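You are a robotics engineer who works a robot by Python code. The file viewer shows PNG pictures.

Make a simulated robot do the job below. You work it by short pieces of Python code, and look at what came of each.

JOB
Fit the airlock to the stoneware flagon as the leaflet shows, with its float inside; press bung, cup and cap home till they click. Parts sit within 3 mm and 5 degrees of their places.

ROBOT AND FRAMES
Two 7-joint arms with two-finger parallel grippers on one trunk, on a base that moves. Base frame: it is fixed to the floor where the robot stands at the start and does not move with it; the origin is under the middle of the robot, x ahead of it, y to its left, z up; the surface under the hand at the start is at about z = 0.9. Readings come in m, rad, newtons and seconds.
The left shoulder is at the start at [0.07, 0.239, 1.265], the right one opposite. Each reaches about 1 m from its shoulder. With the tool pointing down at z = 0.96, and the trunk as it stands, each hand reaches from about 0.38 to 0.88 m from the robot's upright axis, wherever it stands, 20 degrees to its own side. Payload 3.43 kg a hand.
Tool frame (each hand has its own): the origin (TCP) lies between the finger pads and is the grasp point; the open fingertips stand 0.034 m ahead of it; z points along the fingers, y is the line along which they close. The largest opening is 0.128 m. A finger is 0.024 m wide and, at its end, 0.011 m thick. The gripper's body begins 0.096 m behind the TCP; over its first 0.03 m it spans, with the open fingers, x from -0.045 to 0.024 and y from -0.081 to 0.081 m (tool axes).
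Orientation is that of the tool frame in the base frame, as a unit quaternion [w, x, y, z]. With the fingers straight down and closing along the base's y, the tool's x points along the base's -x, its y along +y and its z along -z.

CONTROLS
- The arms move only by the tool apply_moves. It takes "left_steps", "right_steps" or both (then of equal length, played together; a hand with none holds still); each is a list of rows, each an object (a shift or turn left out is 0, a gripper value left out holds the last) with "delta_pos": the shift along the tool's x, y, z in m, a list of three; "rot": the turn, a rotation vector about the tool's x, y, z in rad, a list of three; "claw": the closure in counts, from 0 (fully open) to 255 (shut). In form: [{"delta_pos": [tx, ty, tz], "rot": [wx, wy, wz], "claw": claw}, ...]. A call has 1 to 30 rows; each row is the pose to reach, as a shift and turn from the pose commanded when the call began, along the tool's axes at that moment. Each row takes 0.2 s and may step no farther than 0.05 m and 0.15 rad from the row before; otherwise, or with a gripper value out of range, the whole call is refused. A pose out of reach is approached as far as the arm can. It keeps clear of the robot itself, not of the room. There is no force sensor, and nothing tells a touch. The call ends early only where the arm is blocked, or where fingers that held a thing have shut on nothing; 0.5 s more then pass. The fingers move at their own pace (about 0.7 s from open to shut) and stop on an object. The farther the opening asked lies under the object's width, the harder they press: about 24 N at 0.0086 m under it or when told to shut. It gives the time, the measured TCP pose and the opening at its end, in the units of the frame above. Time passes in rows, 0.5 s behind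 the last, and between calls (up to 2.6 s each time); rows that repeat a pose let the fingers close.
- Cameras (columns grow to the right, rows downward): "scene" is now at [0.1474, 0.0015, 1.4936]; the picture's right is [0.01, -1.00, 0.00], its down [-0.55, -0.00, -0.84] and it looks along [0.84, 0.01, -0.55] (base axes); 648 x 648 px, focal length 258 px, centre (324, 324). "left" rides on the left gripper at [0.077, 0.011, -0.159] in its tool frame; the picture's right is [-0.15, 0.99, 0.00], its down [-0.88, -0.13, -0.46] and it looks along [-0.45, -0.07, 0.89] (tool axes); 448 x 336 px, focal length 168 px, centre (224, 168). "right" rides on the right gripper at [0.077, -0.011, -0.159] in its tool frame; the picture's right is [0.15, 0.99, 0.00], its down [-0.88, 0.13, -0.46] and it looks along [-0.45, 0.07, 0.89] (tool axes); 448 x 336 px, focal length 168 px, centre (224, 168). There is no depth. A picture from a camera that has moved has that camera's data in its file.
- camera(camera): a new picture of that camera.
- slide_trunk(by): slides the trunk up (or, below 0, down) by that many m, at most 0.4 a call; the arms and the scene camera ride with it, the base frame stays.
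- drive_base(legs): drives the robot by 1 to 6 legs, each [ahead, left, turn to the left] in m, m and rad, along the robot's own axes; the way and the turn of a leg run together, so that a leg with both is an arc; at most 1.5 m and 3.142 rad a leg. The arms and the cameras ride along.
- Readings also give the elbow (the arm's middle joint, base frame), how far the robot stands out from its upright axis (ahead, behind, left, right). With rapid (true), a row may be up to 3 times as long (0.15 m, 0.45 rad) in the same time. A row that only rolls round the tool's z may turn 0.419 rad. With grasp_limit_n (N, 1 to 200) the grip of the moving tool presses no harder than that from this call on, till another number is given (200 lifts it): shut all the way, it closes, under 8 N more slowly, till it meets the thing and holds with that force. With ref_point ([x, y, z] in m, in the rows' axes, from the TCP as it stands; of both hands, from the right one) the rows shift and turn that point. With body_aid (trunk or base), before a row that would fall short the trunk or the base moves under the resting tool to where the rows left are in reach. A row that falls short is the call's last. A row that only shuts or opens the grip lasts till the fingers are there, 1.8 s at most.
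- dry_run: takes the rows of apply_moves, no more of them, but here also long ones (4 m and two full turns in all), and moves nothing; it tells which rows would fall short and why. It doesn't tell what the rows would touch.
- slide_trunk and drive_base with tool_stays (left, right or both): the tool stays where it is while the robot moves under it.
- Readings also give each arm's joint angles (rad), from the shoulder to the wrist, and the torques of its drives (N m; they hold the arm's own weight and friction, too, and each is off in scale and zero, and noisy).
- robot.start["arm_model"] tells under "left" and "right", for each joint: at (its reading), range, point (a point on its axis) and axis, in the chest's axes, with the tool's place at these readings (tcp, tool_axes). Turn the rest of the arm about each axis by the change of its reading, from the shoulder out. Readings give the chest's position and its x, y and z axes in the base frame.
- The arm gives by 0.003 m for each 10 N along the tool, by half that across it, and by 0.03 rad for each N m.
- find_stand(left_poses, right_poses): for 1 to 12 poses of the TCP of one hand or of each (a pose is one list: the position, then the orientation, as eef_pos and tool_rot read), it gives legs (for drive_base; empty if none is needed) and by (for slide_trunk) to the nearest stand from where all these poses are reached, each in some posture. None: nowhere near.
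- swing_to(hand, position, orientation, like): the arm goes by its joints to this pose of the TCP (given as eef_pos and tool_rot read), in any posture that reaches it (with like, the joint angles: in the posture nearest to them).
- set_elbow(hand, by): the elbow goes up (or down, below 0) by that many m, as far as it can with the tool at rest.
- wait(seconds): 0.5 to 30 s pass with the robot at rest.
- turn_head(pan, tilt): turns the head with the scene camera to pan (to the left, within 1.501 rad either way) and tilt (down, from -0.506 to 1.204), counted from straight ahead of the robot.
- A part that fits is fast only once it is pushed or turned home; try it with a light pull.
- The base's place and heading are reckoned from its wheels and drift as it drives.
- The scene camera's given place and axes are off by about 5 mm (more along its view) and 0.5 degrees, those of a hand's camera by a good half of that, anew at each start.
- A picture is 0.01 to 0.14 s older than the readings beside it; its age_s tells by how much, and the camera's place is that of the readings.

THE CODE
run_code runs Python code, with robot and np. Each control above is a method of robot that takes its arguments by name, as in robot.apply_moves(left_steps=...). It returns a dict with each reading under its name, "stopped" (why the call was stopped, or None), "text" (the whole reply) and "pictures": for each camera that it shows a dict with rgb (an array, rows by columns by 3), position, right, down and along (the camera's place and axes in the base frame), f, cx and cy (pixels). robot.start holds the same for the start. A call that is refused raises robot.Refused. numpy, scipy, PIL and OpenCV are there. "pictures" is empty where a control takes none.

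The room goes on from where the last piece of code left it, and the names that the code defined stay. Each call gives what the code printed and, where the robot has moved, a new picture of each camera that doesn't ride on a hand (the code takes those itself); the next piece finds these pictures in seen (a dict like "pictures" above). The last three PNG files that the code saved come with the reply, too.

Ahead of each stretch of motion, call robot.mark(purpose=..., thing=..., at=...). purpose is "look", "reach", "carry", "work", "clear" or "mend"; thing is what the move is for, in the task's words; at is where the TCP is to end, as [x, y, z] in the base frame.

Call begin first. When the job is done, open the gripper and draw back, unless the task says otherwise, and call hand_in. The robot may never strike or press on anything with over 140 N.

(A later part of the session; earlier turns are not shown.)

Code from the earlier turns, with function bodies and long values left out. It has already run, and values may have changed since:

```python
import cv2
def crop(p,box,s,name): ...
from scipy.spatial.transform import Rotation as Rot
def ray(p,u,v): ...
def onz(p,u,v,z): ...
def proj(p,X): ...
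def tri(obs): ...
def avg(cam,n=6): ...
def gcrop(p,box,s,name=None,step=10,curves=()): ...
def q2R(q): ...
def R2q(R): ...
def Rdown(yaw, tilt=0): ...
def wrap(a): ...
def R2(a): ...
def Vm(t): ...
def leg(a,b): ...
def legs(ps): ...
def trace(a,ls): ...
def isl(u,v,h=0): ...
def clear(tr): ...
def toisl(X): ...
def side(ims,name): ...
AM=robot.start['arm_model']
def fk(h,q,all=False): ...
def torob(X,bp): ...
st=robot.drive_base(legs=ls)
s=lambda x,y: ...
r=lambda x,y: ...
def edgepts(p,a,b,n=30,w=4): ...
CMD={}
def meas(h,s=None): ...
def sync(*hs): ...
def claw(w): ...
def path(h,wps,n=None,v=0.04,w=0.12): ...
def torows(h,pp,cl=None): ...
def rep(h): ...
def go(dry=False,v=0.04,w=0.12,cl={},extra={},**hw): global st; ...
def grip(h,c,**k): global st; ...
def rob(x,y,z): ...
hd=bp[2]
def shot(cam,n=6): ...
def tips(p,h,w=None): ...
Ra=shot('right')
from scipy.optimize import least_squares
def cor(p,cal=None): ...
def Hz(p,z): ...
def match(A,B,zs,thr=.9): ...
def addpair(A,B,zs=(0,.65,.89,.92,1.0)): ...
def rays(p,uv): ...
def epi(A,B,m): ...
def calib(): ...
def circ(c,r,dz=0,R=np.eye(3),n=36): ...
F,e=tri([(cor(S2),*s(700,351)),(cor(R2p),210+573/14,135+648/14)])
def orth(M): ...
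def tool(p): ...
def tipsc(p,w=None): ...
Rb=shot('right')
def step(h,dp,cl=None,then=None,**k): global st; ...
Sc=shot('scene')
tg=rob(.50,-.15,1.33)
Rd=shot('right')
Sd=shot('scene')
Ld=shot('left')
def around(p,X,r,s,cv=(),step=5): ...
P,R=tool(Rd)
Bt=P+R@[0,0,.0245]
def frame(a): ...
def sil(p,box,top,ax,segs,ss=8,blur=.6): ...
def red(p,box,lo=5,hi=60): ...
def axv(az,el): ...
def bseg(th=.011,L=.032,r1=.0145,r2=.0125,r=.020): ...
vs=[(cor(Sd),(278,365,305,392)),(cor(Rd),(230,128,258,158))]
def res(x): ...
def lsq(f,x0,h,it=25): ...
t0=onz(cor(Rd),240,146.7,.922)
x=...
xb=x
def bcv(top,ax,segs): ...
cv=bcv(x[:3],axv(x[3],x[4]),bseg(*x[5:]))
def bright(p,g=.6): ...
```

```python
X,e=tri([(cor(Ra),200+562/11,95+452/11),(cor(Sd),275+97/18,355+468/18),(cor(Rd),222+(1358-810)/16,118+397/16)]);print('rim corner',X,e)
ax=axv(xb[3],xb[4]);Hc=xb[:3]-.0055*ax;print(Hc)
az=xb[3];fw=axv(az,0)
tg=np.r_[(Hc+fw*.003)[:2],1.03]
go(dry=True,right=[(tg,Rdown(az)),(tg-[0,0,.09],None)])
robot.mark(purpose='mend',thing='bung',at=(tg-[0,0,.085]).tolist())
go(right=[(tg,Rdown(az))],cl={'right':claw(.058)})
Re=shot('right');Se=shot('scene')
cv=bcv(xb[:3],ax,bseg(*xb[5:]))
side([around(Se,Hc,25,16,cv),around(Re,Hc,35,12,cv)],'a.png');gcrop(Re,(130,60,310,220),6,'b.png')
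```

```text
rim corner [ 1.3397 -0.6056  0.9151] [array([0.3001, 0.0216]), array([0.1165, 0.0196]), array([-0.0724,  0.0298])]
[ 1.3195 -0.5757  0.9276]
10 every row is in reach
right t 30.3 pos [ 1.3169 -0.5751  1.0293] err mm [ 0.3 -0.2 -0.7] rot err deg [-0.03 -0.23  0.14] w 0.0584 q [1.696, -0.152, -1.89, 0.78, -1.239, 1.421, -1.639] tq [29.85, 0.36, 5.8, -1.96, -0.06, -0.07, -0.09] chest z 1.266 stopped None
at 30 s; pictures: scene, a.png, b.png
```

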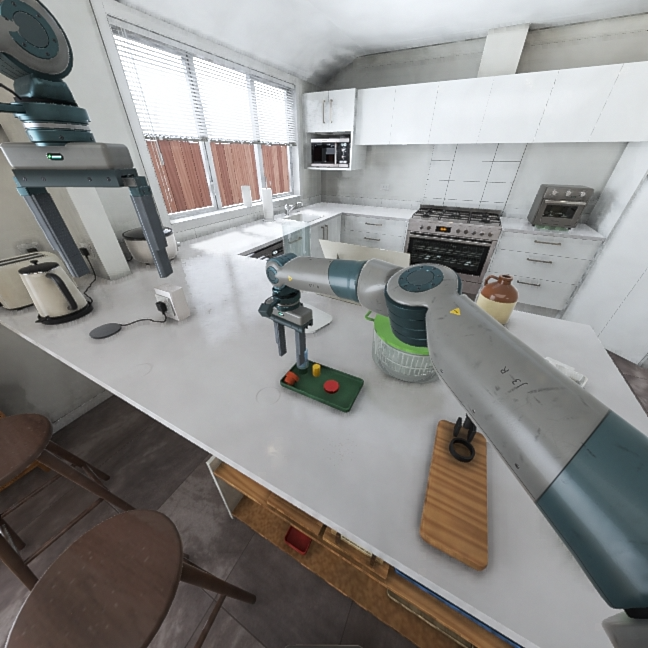

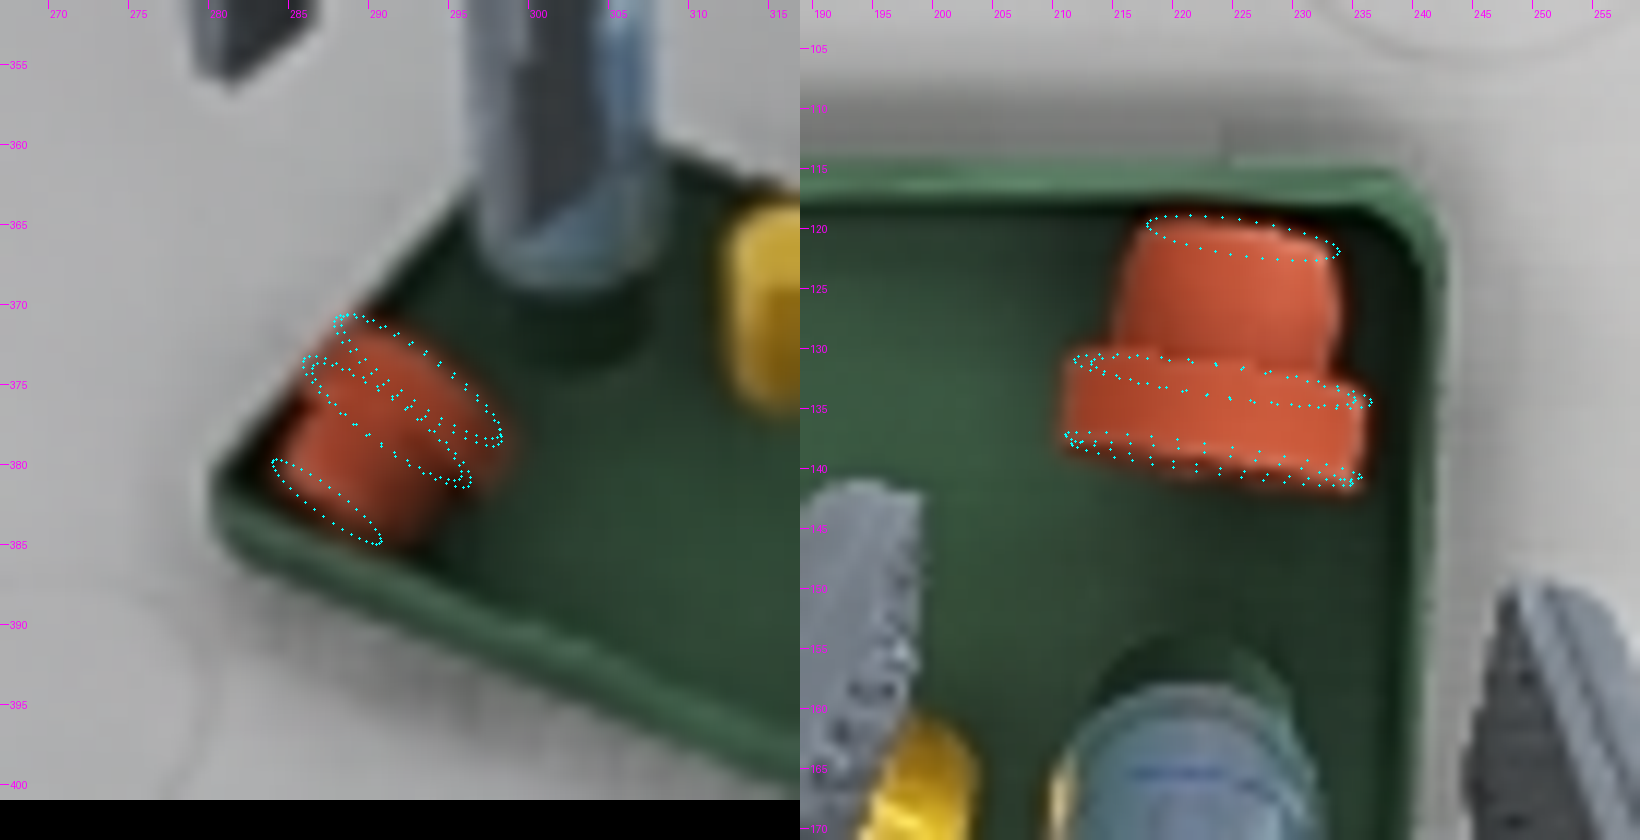

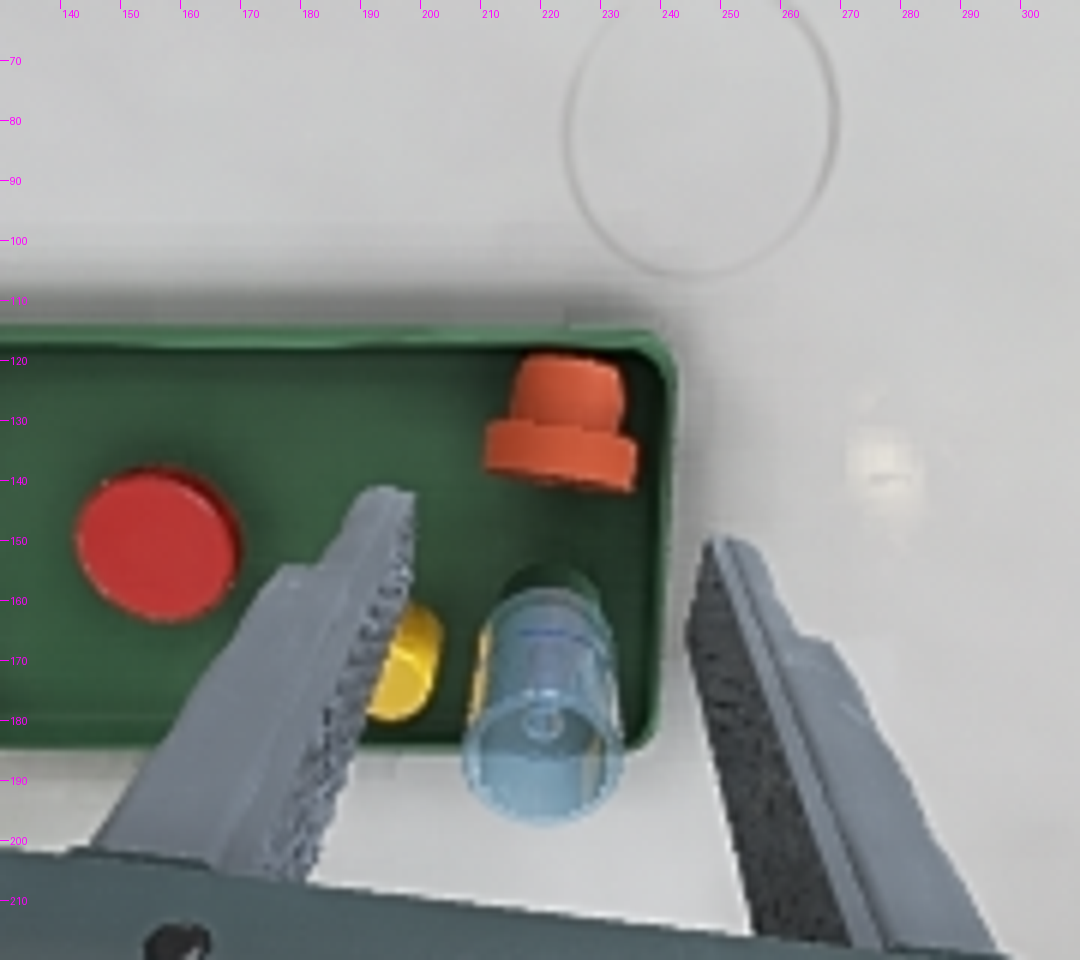

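```python
def bseg(th=.012,L=.031,r1=.0147,r2=.012,r=.0203): return [[(r-.0005,0),(r,-.001),(r,-th)],[(r1,-th),(r1,-th-.009),(r2,-L)]]
vs=[(cor(Sd),(278,365,305,392)),(cor(Rd),(230,128,258,158)),(cor(Re),(205,113,242,147))]
def res(x): return np.concatenate([(sil(p,b,x[:3],axv(x[3],x[4]),bseg(*x[5:]))-red(p,b,0,hi)).ravel() for (p,b),hi in zip(vs,(65,90,90))])
xb,c_=lsq(res,[*xb[:5],.012,.031,.0147,.012,.0203],[.0005]*3+[.03,.03]+[.0005]*5);print(xb,c_)
ax=axv(xb[3],xb[4]);Hc=xb[:3]-.006*ax;print(Hc)
P,R=tool(Re);print('head in tool',R.T@(Hc-P),'tool',P,CMD['right'][0])
for u,v in [(240.6,128),(239.9,140),(239.4,150),(242.7,128),(241.6,140),(222,117.6),(200,117.6)]: print(u,v,R.T@(onz(cor(Re),u,v,.915)-P))
print('cup',R.T@(np.array([1.2661,-0.5645,0.9879])-P),'float',R.T@(F-P))
cv=bcv(xb[:3],ax,bseg(*xb[5:]))
side([around(Se,Hc,25,16,cv),around(Re,Hc,28,15,cv)],'a.png')
```

```text
[ 1.3149 -0.5743  0.9298  2.8715  0.3562  0.0114  0.0291  0.0145  0.0121
  0.0194] 7.789748074033438
[ 1.3203 -0.5758  0.9278]
head in tool [0.0046 0.0005 0.1019] tool [ 1.3156 -0.574   1.0296] [ 1.3166 -0.5749  1.03  ]
240.6 128 [0.0177 0.026  0.1147]
239.9 140 [-0.0022  0.0287  0.1146]
239.4 150 [-0.0199  0.0312  0.1145]
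242.7 128 [0.0182 0.0294 0.1147]
241.6 140 [-0.0018  0.0315  0.1146]
222 117.6 [ 0.0294 -0.0061  0.1147]
200 117.6 [ 0.0243 -0.0404  0.1147]
cup [-0.0504  0.0042  0.0415] float [-0.0671 -0.038   0.0949]
at 30 s; pictures: a.png
```

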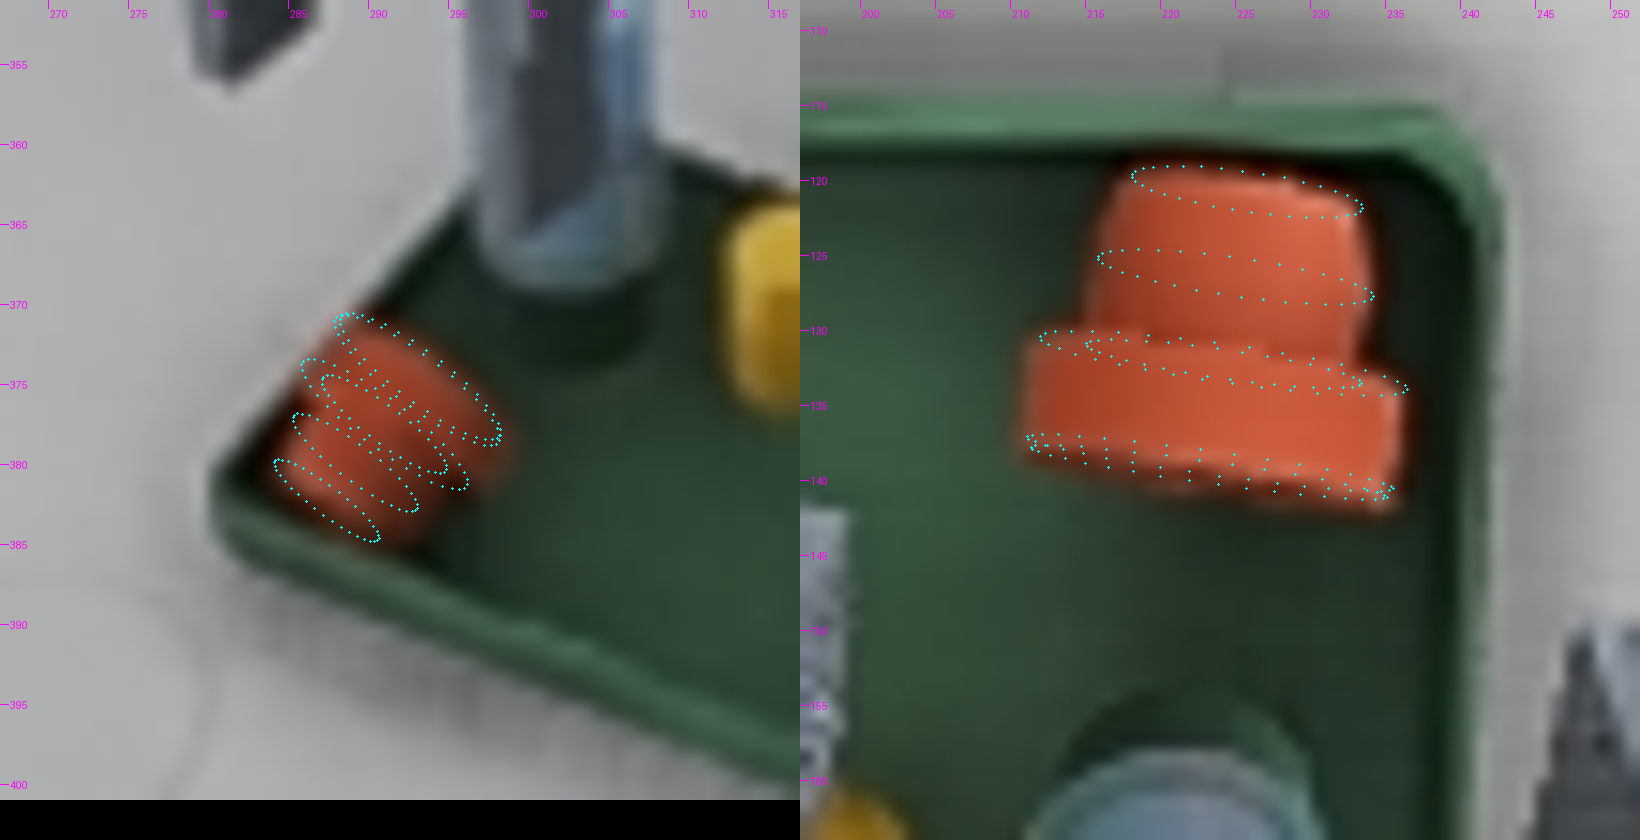

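```python
Rr=CMD['right'][1]
tg=CMD['right'][0]+Rr@[-.0008,0,0];tg[2]=.9525
robot.mark(purpose='mend',thing='bung',at=(tg+Rr@[0,-.011,.009]).tolist())
go(right=[(tg,None)],v=.025,cl={'right':claw(.052)})
Rf=shot('right');Sf=shot('scene');print(tool(Rf)[0])
side([around(Sf,Hc,25,16,cv+[tipsc(Rf)]),around(Rf,Hc,40,11,cv+[tipsc(Rf)])],'a.png')
```

```text
right t 31.9 pos [ 1.3173 -0.5765  0.9519] err mm [ 1.4 -1.8 -0.6] rot err deg [-0.1   0.13  0.03] w 0.0523 q [1.587, -0.168, -1.929, 0.754, -1.297, 1.33, -1.639] tq [29.84, -0.16, 5.31, -0.85, -0.09, -0.12, -0.06] chest z 1.266 stopped None
[ 1.3175 -0.575   0.9527]
at 32 s; pictures: scene, a.png
```

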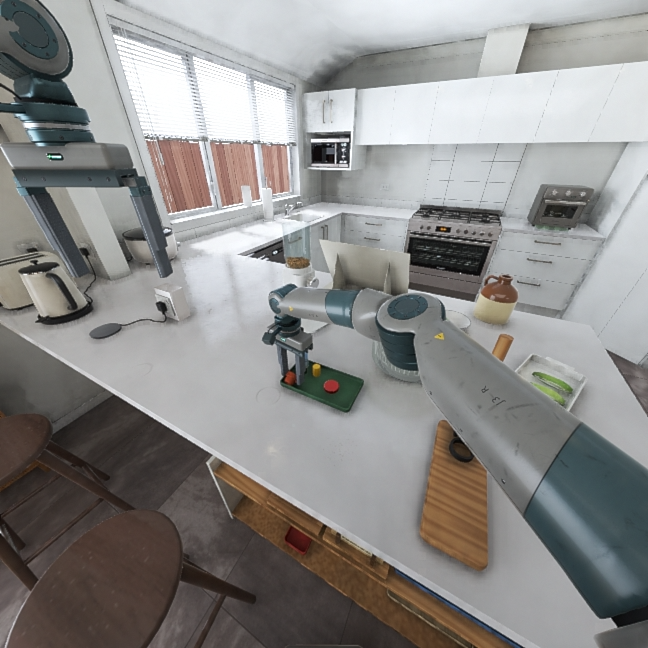

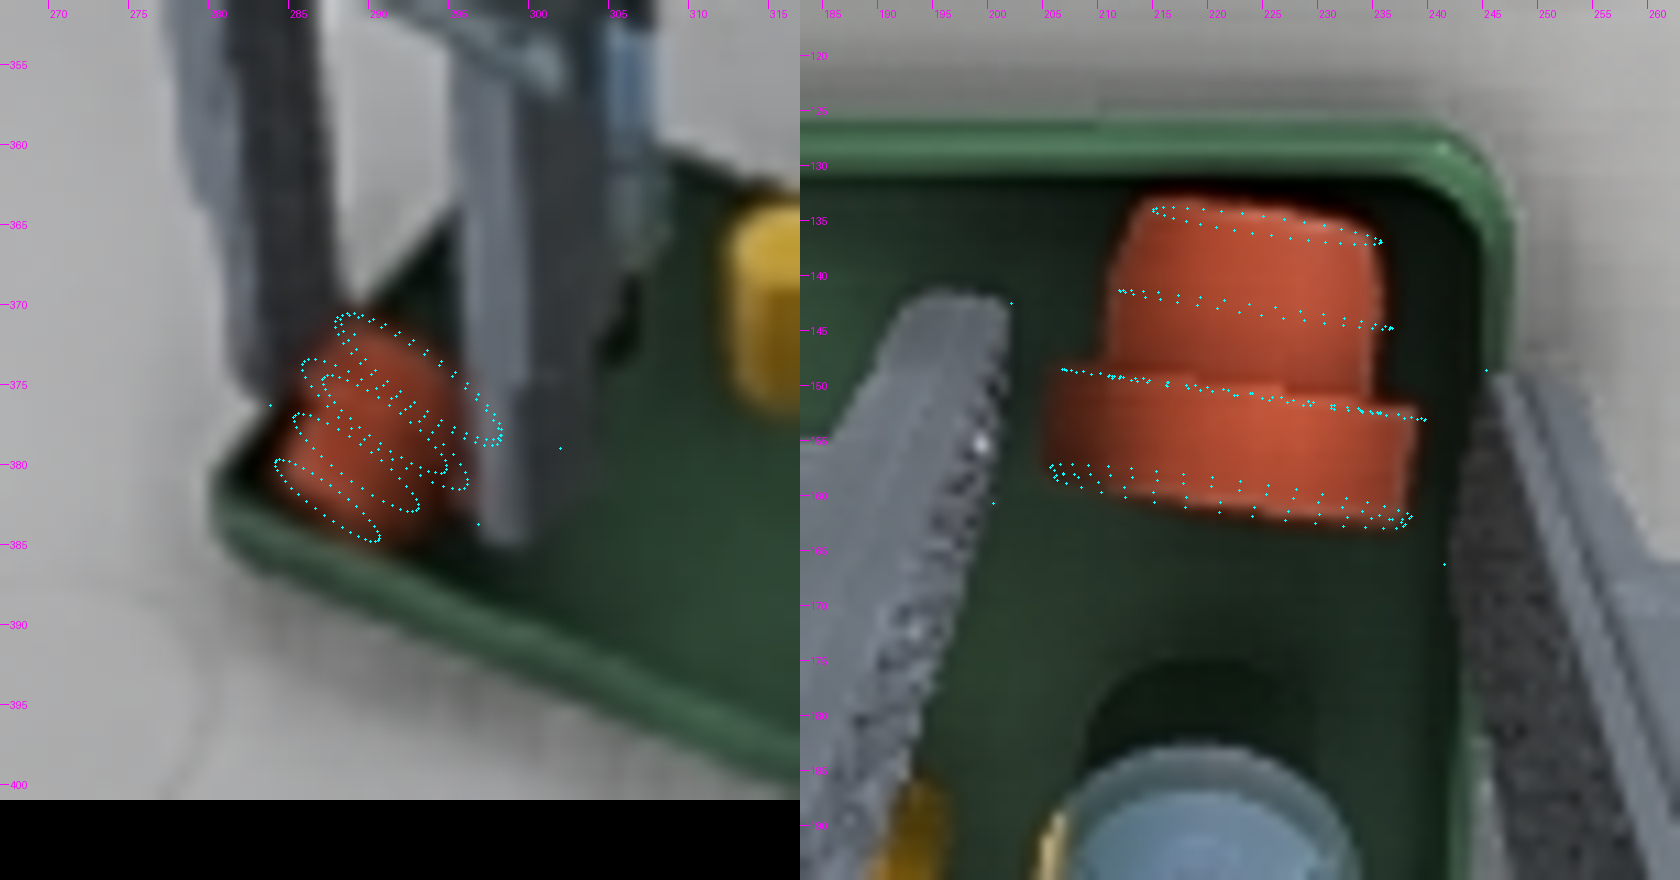

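```python
grip('right',claw(.035))
step('right',[Rr@[-.0005,-.005,-.001],Rr@[-.002,-.011,0]])
Rg=shot('right');Sg=shot('scene')
side([around(Sg,Hc,25,16),around(Rg,Hc,40,11)],'a.png')
if st['right_gripper_width']>.036:
    grip('right',claw(.045))
    step('right',[Rr@[-.0005,0,.004],Rr@[-.001,0,.008]])
    Rh=shot('right');Sh=shot('scene')
    side([around(Sh,Hc,25,16),around(Rh,Hc,40,11)],'b.png')
```

```text
right t 32.6 pos [ 1.3174 -0.5746  0.9508] err mm [ 1.5  0.1 -1.7] rot err deg [0.02 0.11 0.03] w 0.0392 q [1.585, -0.169, -1.929, 0.747, -1.297, 1.333, -1.644] tq [29.19, -1.59, 5.27, -1.18, -0.01, 0.06, -0.08] chest z 1.266 stopped None
right t 33.6 pos [ 1.3174 -0.5644  0.9534] err mm [ 0.5 -0.8  0.9] rot err deg [0.02 0.11 0.03] w 0.0392 q [1.597, -0.129, -1.93, 0.822, -1.302, 1.321, -1.613] tq [29.82, 0.13, 5.97, -0.86, -0.14, -0.1, -0.03] chest z 1.266 stopped None
right t 34.1 pos [ 1.3178 -0.5643  0.9531] err mm [ 0.9 -0.7  0.6] rot err deg [0.02 0.11 0.14] w 0.0454 q [1.597, -0.131, -1.93, 0.822, -1.302, 1.321, -1.613] tq [30.21, -0.8, 5.82, -1.7, -0.12, -0.08, -0.06] chest z 1.266 stopped None
right t 35.0 pos [ 1.3178 -0.565   0.9448] err mm [ 1.9 -1.7  0.3] rot err deg [0.02 0.11 0.14] w 0.0454 q [1.583, -0.134, -1.934, 0.808, -1.307, 1.316, -1.62] tq [29.93, -0.67, 5.81, -1.73, -0.21, -0.19, -0.07] chest z 1.266 stopped None
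at 35 s; pictures: scene, a.png, b.png
```

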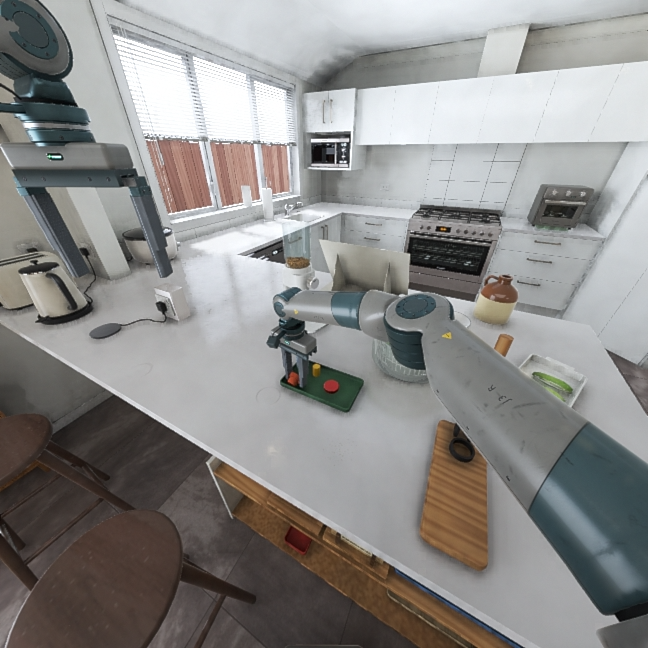

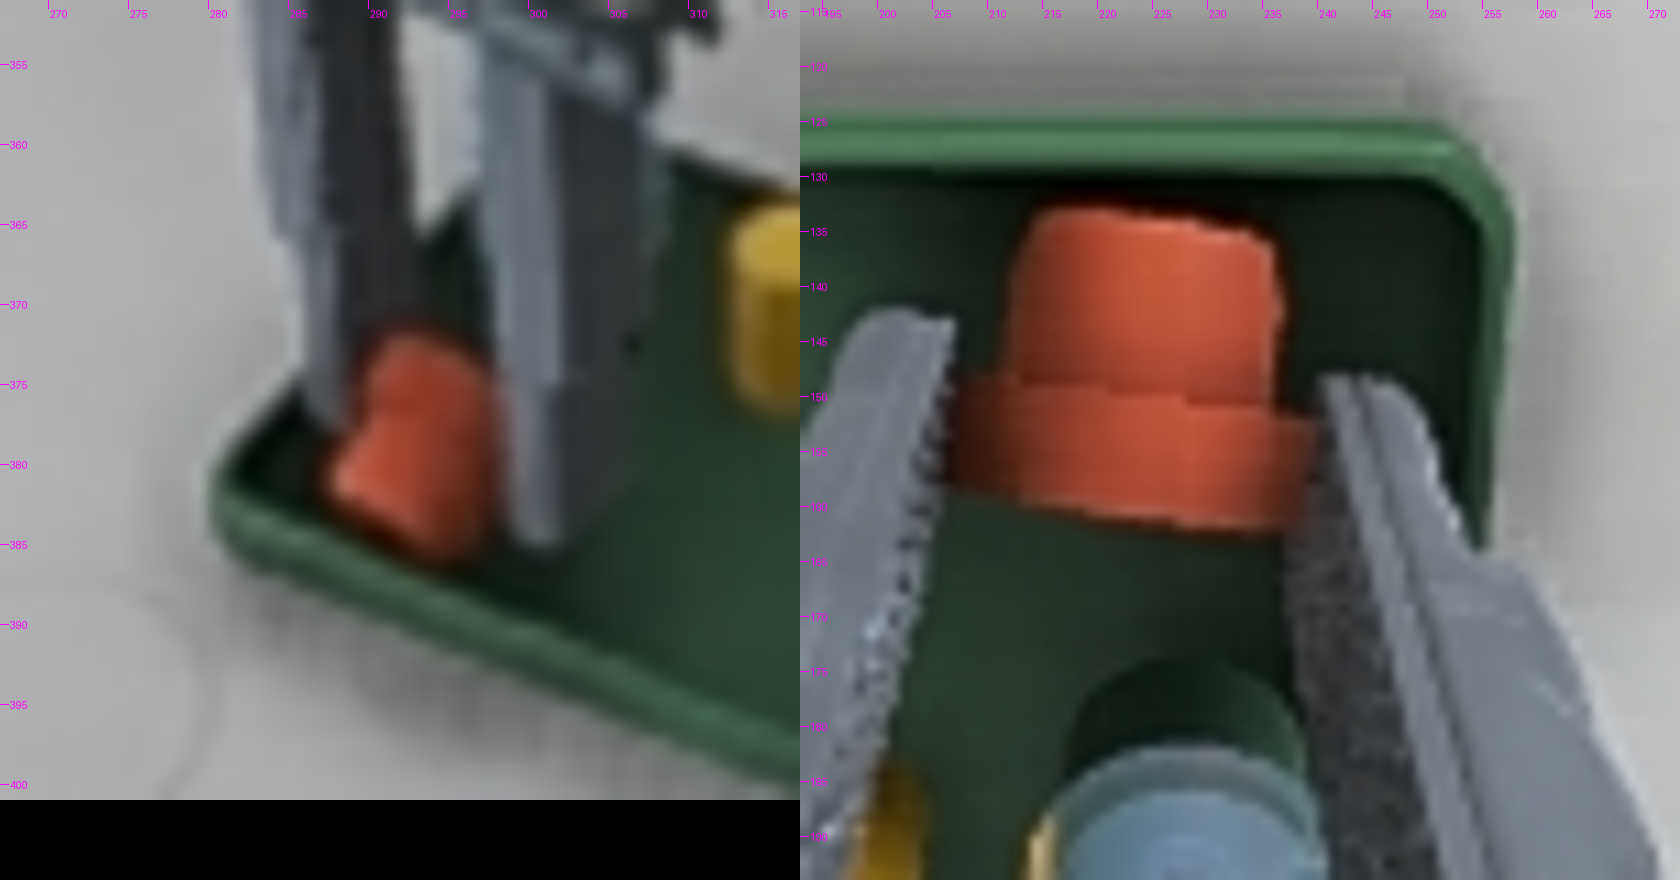

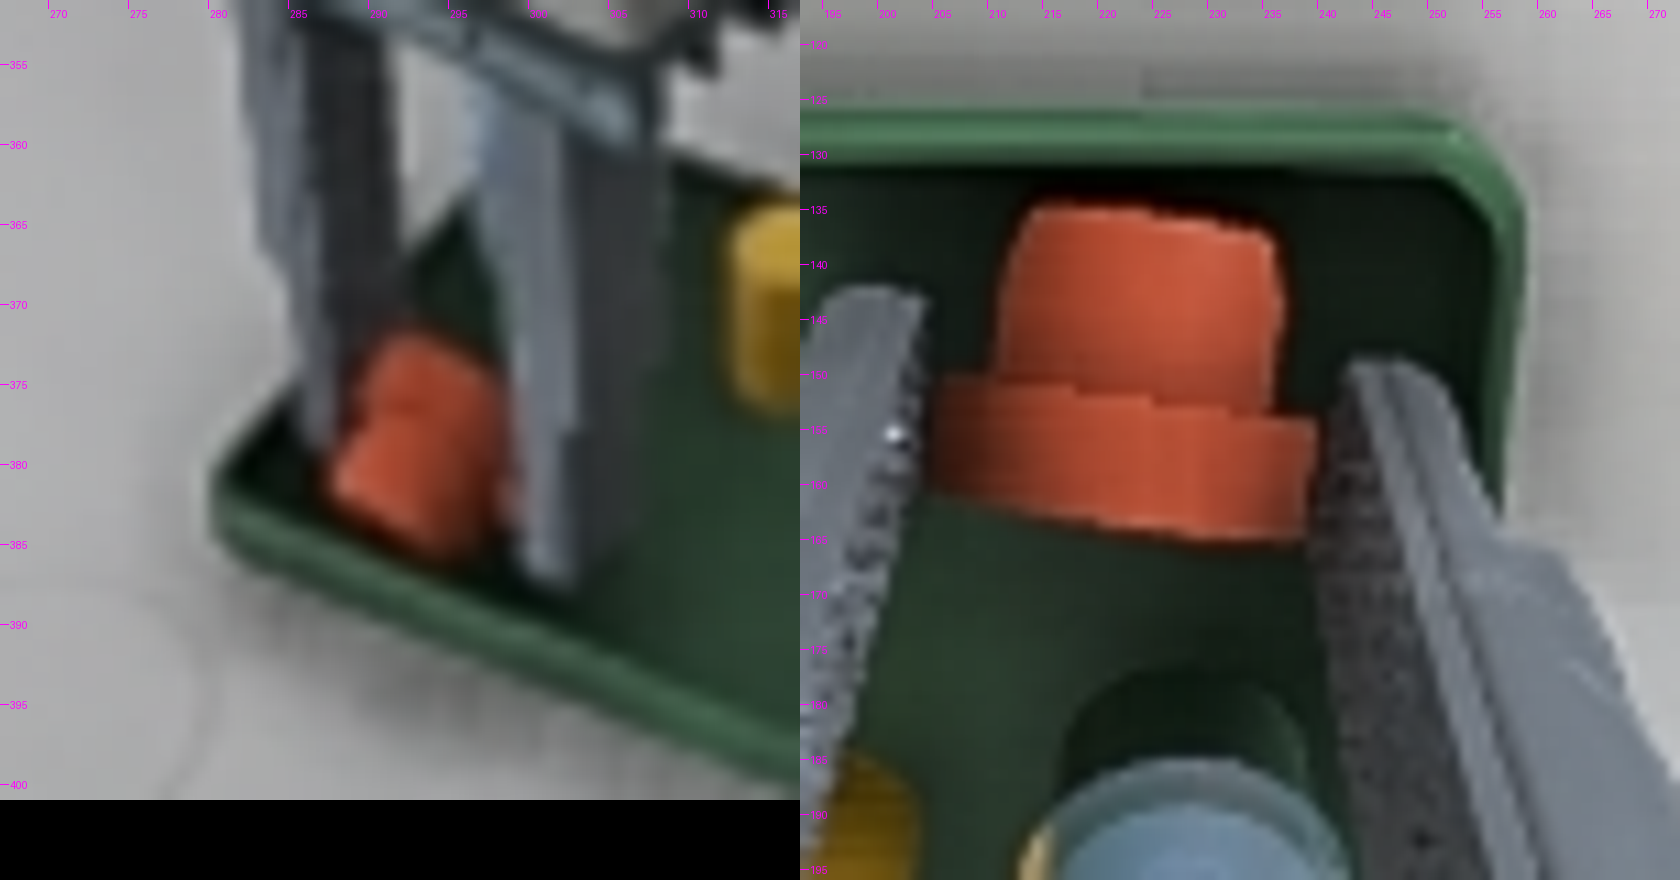

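```python
grip('right',255)
Ri=shot('right')
robot.mark(purpose='carry',thing='bung',at=rob(.50,-.15,1.33).tolist())
step('right',[[0,0,.005],[0,.002,.015],[0,.005,.025],[0,.007,.03]])
Rj=shot('right');Sj=shot('scene')
side([gcrop(Ri,(190,120,255,180),12),gcrop(Rj,(190,120,255,180),12)],'a.png')
```

```text
right t 35.5 pos [ 1.3165 -0.5644  0.9444] err mm [ 0.6 -1.1 -0.1] rot err deg [0.   0.   0.03] w 0.0389 q [1.581, -0.136, -1.932, 0.803, -1.306, 1.316, -1.625] tq [30.09, -0.9, 5.41, -0.53, 0.01, 0.03, -0.01] chest z 1.266 stopped None
right t 36.7 pos [ 1.3157 -0.556   0.9752] err mm [-0.2  0.3  0.7] rot err deg [0.   0.   0.14] w 0.0389 q [1.642, -0.106, -1.943, 0.869, -1.267, 1.33, -1.6] tq [30.74, 0.5, 6.73, -1.47, -0.12, -0.11, -0.03] chest z 1.2661 stopped None
at 37 s; pictures: scene, a.png
```

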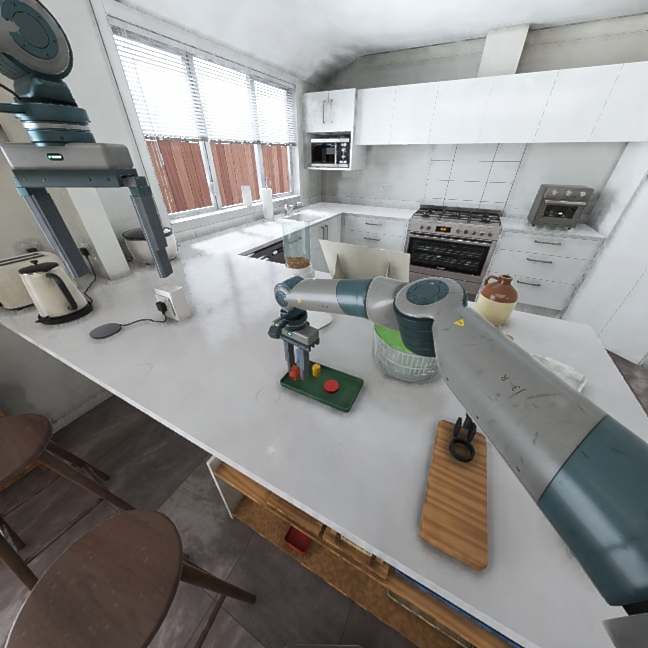

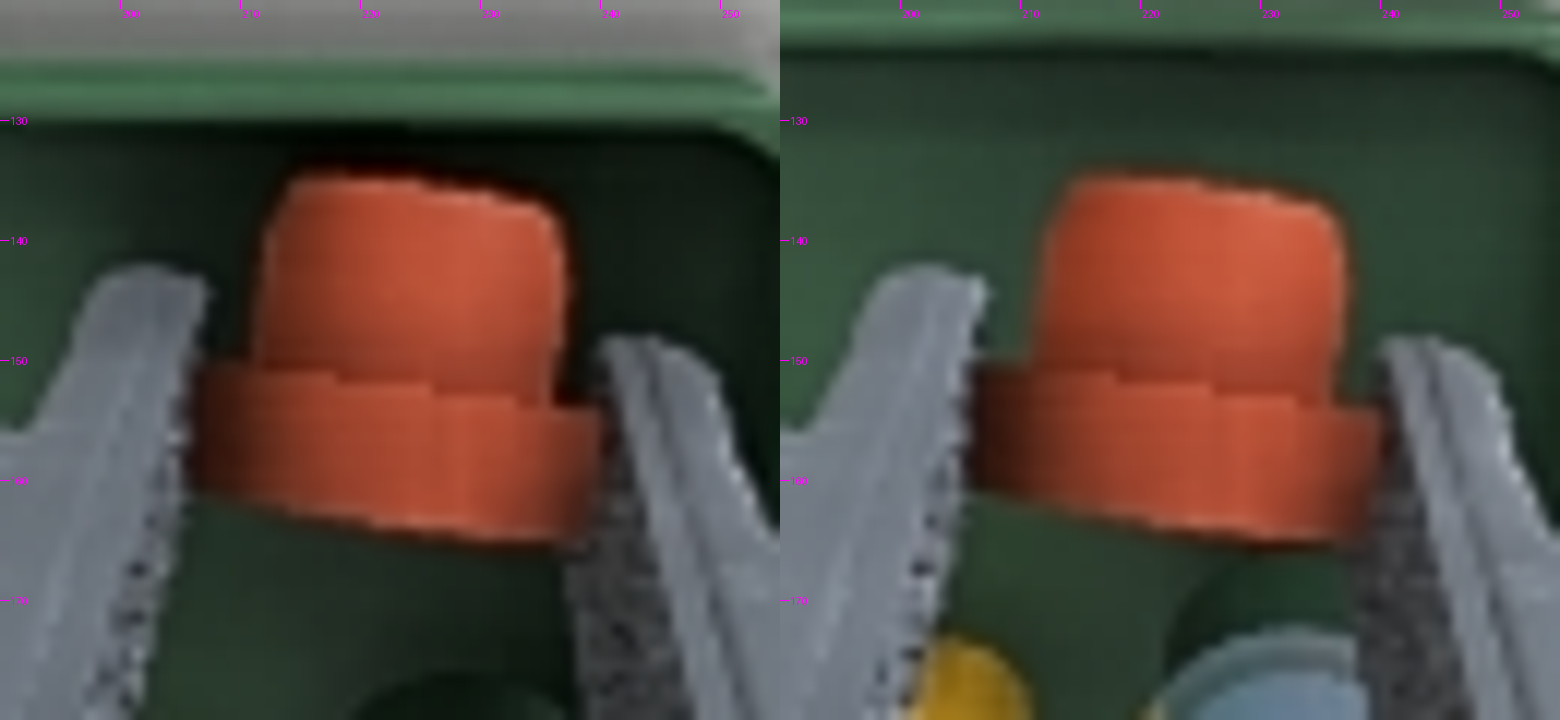

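```python
p0=CMD['right'][0];tiltB=np.pi/2-0.35
for yw in (0.9,0.5,0.0):
    wp=[(p0+[.005,.012,.07],None),(rob(.67,-.02,1.22),Rdown(hd-.3+yw*.4,.45)),(rob(.62,-.17,1.34),Rdown(hd+yw,tiltB))]
    go(dry=True,right=wp,w=.13)
def ik(h,P,R,q0,s=None,wq=.002):
    s=s or st;C=orth(np.array(s['chest axes']).T);Pc=C.T@(P-s['chest position']);Rc_=C.T@R;rg=np.array(AM[h]['range'])
    def f(q):
        p,r=fk(h,q);return np.r_[p-Pc,.2*Rot.from_matrix(r@Rc_.T).as_rotvec(),wq*(q-q0)]
    r=least_squares(f,np.clip(q0,rg[:,0]+1e-3,rg[:,1]-1e-3),bounds=(rg[:,0],rg[:,1]));return r.x,np.linalg.norm(r.fun[:6]),fk(h,r.x,True)[2][3]
for yw in (0.9,0.5):
    wp=[(p0+[.005,.012,.07],None),(rob(.67,-.02,1.22),Rdown(hd-.3+yw*.4,.45)),(rob(.62,-.17,1.34),Rdown(hd+yw,tiltB)),(rob(.72,0,1.11),None)]
    q=np.array(st['right_joint angles'])
    for i,(P,R) in enumerate(path('right',wp)):
        q,e,el=ik('right',P,R,q)
        if i%4==0: print(q.round(2),round(e,4),el.round(2))
    print()
```

```text
19 every row is in reach
17 every row is in reach
16 every row is in reach
[ 1.65 -0.1  -1.94  0.86 -1.26  1.35 -1.61] 0.0 [ 0.49 -0.17  0.03]
[ 1.88  0.04 -1.9   1.21 -1.31  1.36 -1.63] 0.0 [ 0.48 -0.23  0.12]
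[ 2.07  0.26 -1.87  1.61 -1.48  1.28 -1.81] 0.0 [ 0.44 -0.32  0.2 ]
[ 2.15  0.62 -1.8   1.96 -1.69  1.06 -2.02] 0.0 [ 0.38 -0.46  0.2 ]
[ 2.1   0.98 -1.71  2.09 -1.65  0.73 -2.51] 0.0 [ 0.29 -0.58  0.13]
[ 1.96  1.07 -1.66  2.07 -1.49  0.49 -2.93] 0.0 [ 0.28 -0.6   0.09]
[ 1.63  0.85 -1.6   2.   -2.11  0.42 -2.51] 0.0 [ 0.37 -0.54  0.02]

[ 1.65 -0.11 -1.94  0.86 -1.26  1.35 -1.61] 0.0 [ 0.49 -0.16  0.02]
[ 1.9   0.05 -1.9   1.23 -1.32  1.36 -1.59] 0.0 [ 0.47 -0.23  0.13]
[ 2.13  0.28 -1.89  1.67 -1.52  1.3  -1.7 ] 0.0 [ 0.43 -0.33  0.22]
[ 2.24  0.66 -1.86  2.08 -1.85  1.11 -1.77] 0.0 [ 0.35 -0.48  0.22]
[ 2.19  1.   -1.83  2.27 -2.2   0.8  -1.95] 0.0 [ 0.28 -0.58  0.14]
[ 1.99  0.89 -1.81  2.25 -2.48  0.83 -1.78] 0.0 [ 0.34 -0.55  0.11]
[ 1.47  0.59 -1.61  2.02 -2.86  0.96 -1.76] 0.0001 [ 0.44 -0.45 -0.04]
at 37 s; pictures: scene
```

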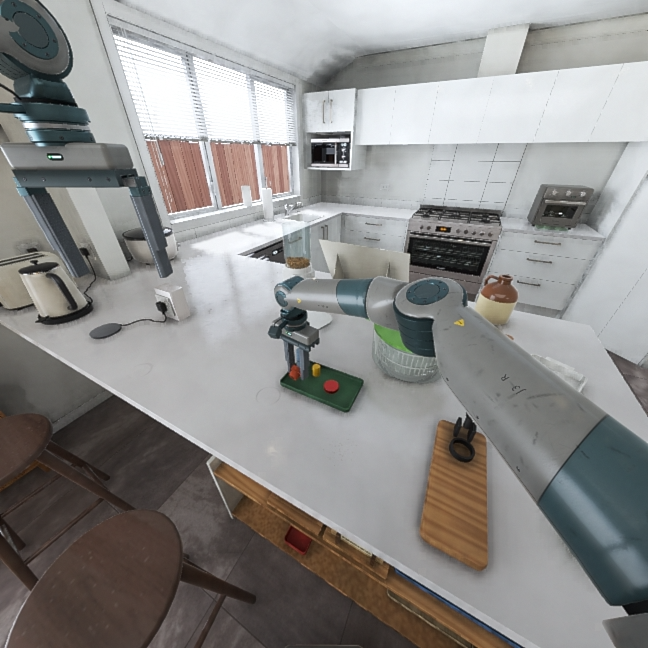

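```python
tg=rob(.57,-.16,1.33)
robot.mark(purpose='carry',thing='bung',at=tg.tolist())
go(right=[(p0+[.003,.012,.07],None),(rob(.67,-.01,1.2),Rdown(hd-.2,.3)),(tg,Rdown(hd+.35,.65))],v=.035)
Rk=shot('right');Sk=shot('scene');Lk=shot('left')
P,R=tool(Rk);Hk=P+R@[.005,0,.017]
side([around(Sk,Hk,25,16),gcrop(Rk,(190,120,255,180),12)],'a.png');around(Lk,Hk,25,16).save('b.png')
C=np.array([1.2661,-0.5645,0.9879])
for q0 in ([1.9,.2,1.85,1.,1.25,1.45,2.0],[1.9,.2,-1.85,1.,-1.25,1.45,-2.],[1.9,.2,-1.85,1.,1.9,-1.45,0.5],[1.9,.2,1.85,1.,-1.9,-1.45,0.5],st['left_joint angles'],[1.2,.2,0.7,1.,2.3,-1.5,.5]):
    print(ik('left',C+[0,0,.1],Rdown(hd-.25),np.array(q0)))
```

```text
right t 41.2 pos [ 1.3736 -0.2779  1.3274] err mm [-0.2  0.7 -2.6] rot err deg [-0.39 -0.05  0.05] w 0.0389 q [2.309, 0.803, -1.74, 2.105, -1.485, 1.248, -2.142] tq [17.32, -7.23, 7.85, -3.54, -0.81, -0.59, -0.05] chest z 1.2647 stopped None
(array([ 1.9198, -0.4014,  2.5656,  0.7118,  0.7065,  1.3852,  2.8586]), np.float64(0.012163710803554788), array([0.4515, 0.0877, 0.1136]))
(array([ 1.7554,  0.1311, -1.8425,  0.8578, -1.2701,  1.5077, -2.6977]), np.float64(3.260630428425338e-05), array([0.4884, 0.2635, 0.0724]))
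(array([ 1.7711,  0.1265, -1.8852,  0.8578,  1.9109, -1.4886,  0.4374]), np.float64(1.1980601224486971e-05), array([0.4875, 0.2619, 0.0777]))
(array([ 1.9198, -0.4014,  2.5656,  0.7115, -2.4353, -1.3856, -0.2826]), np.float64(0.012168062596078203), array([0.4515, 0.0877, 0.1136]))
(array([-1.1519,  2.5656,  1.0645,  1.622 ,  1.8682, -0.8772,  0.6845]), np.float64(0.12508711020403643), array([0.4138, 0.448 , 0.1401]))
(array([ 1.4113,  0.0576, -0.8799,  0.858 ,  0.9695, -1.9465,  0.3771]), np.float64(3.785666332704262e-05), array([ 0.4926,  0.2383, -0.0453]))
at 41 s; pictures: scene, a.png, b.png
```

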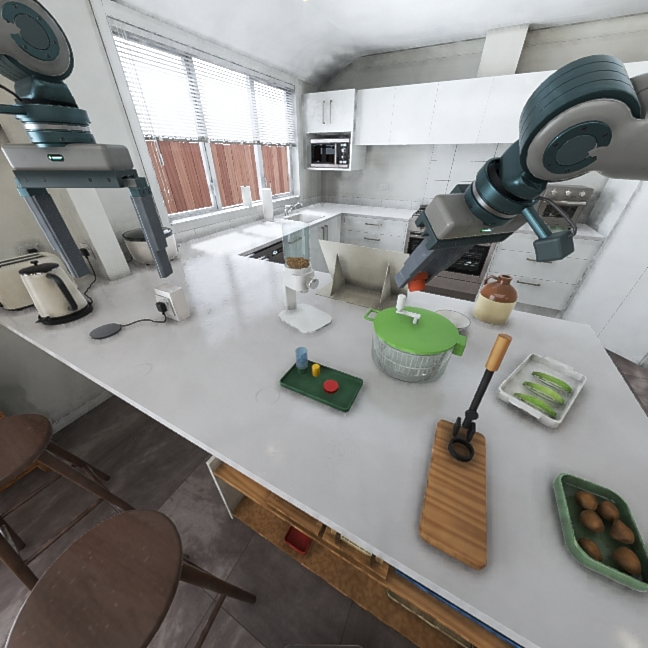

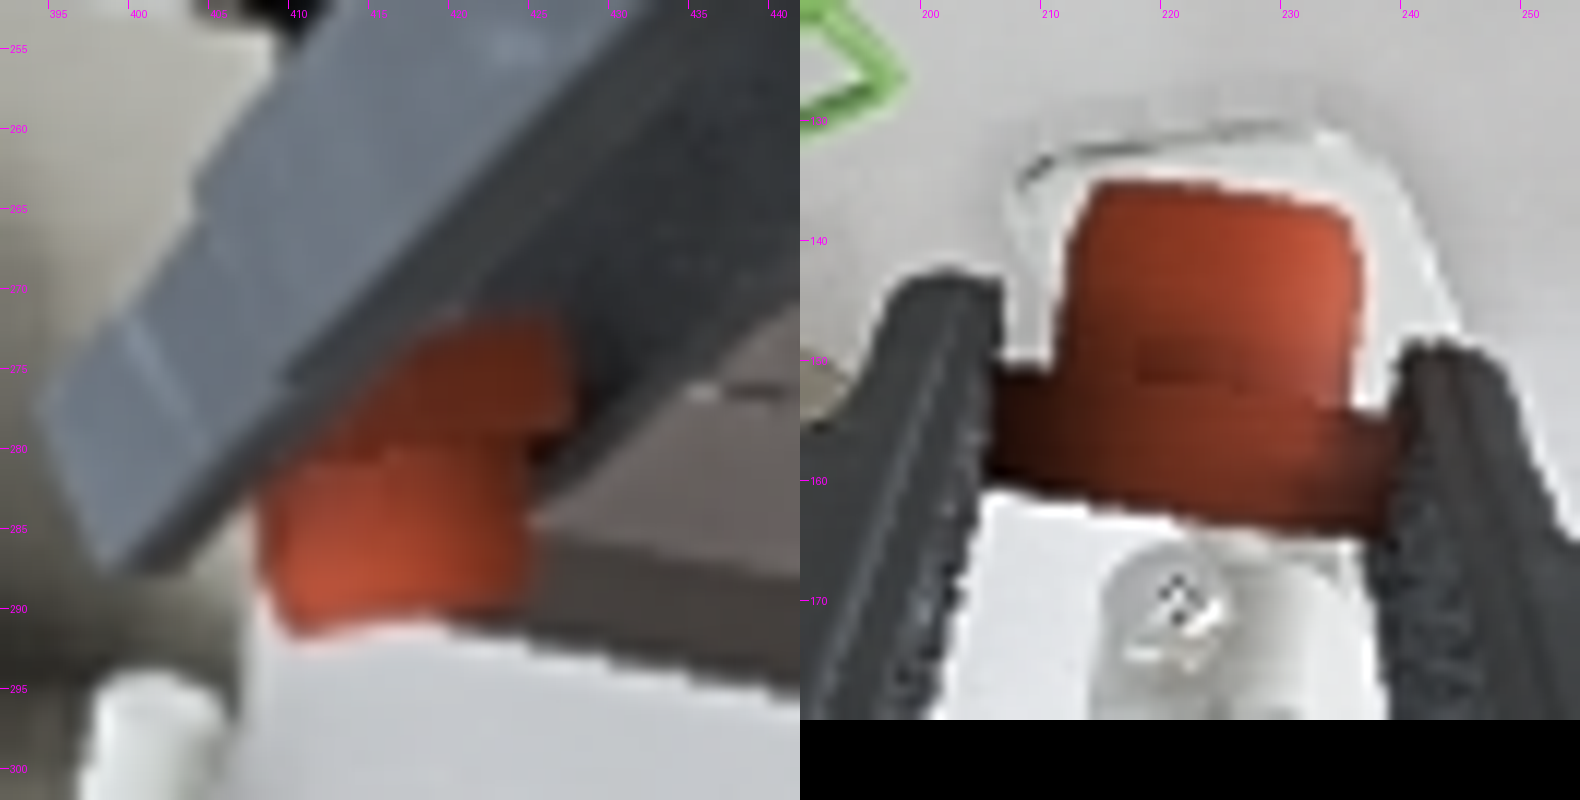

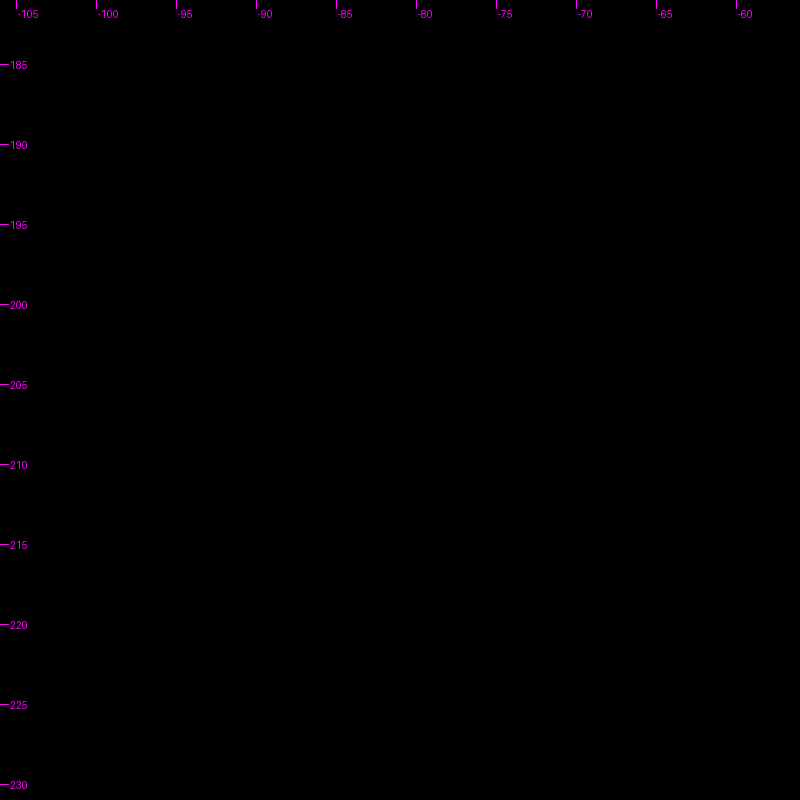

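```python
robot.mark(purpose='reach',thing='cup',at=(C+[0,0,.0]).tolist())
Rl=Rdown(hd-.25);tg=C+[0,0,.115]
try:
    st=robot.swing_to(hand='left',position=tg.tolist(),orientation=R2q(Rl),like=[1.7711,0.1265,-1.8852,0.8578,1.9109,-1.4886,0.4374])
    CMD['left']=(tg,Rl);rep('left');rep('right')
    Ll=shot('left');Sl=shot('scene');Rl_=shot('right')
    cv=[circ(C,.0185),circ(C,.0185,-.058),tipsc(Ll)]
    side([around(Sl,C,35,12,cv),around(Ll,C,30,14,cv)],'a.png');gcrop(Rl_,(0,0,448,336),3,'b.png',20)
except robot.Refused as e: print(e)
```

```text
left t 49.1 pos [ 1.2652 -0.5653  1.1048] err mm [-0.9 -0.8  1.9] rot err deg [ 0.13 -0.22 -0.15] w 0.128 q [1.792, 0.143, -1.855, 0.89, 1.901, -1.517, 0.456] tq [32.91, 0.93, 7.95, -2.49, 0.09, 0.04, 0.01] chest z 1.265 stopped None
right t 49.1 pos [ 1.3746 -0.2756  1.3288] err mm [ 0.8  3.  -1.2] rot err deg [-0.42 -0.18  0.2 ] w 0.0389 q [2.318, 0.803, -1.749, 2.108, -1.484, 1.243, -2.14] tq [17.8, -7.23, 7.84, -4.16, -0.71, -0.44, -0.02] chest z 1.265 stopped None
at 49 s; pictures: scene, a.png, b.png
```

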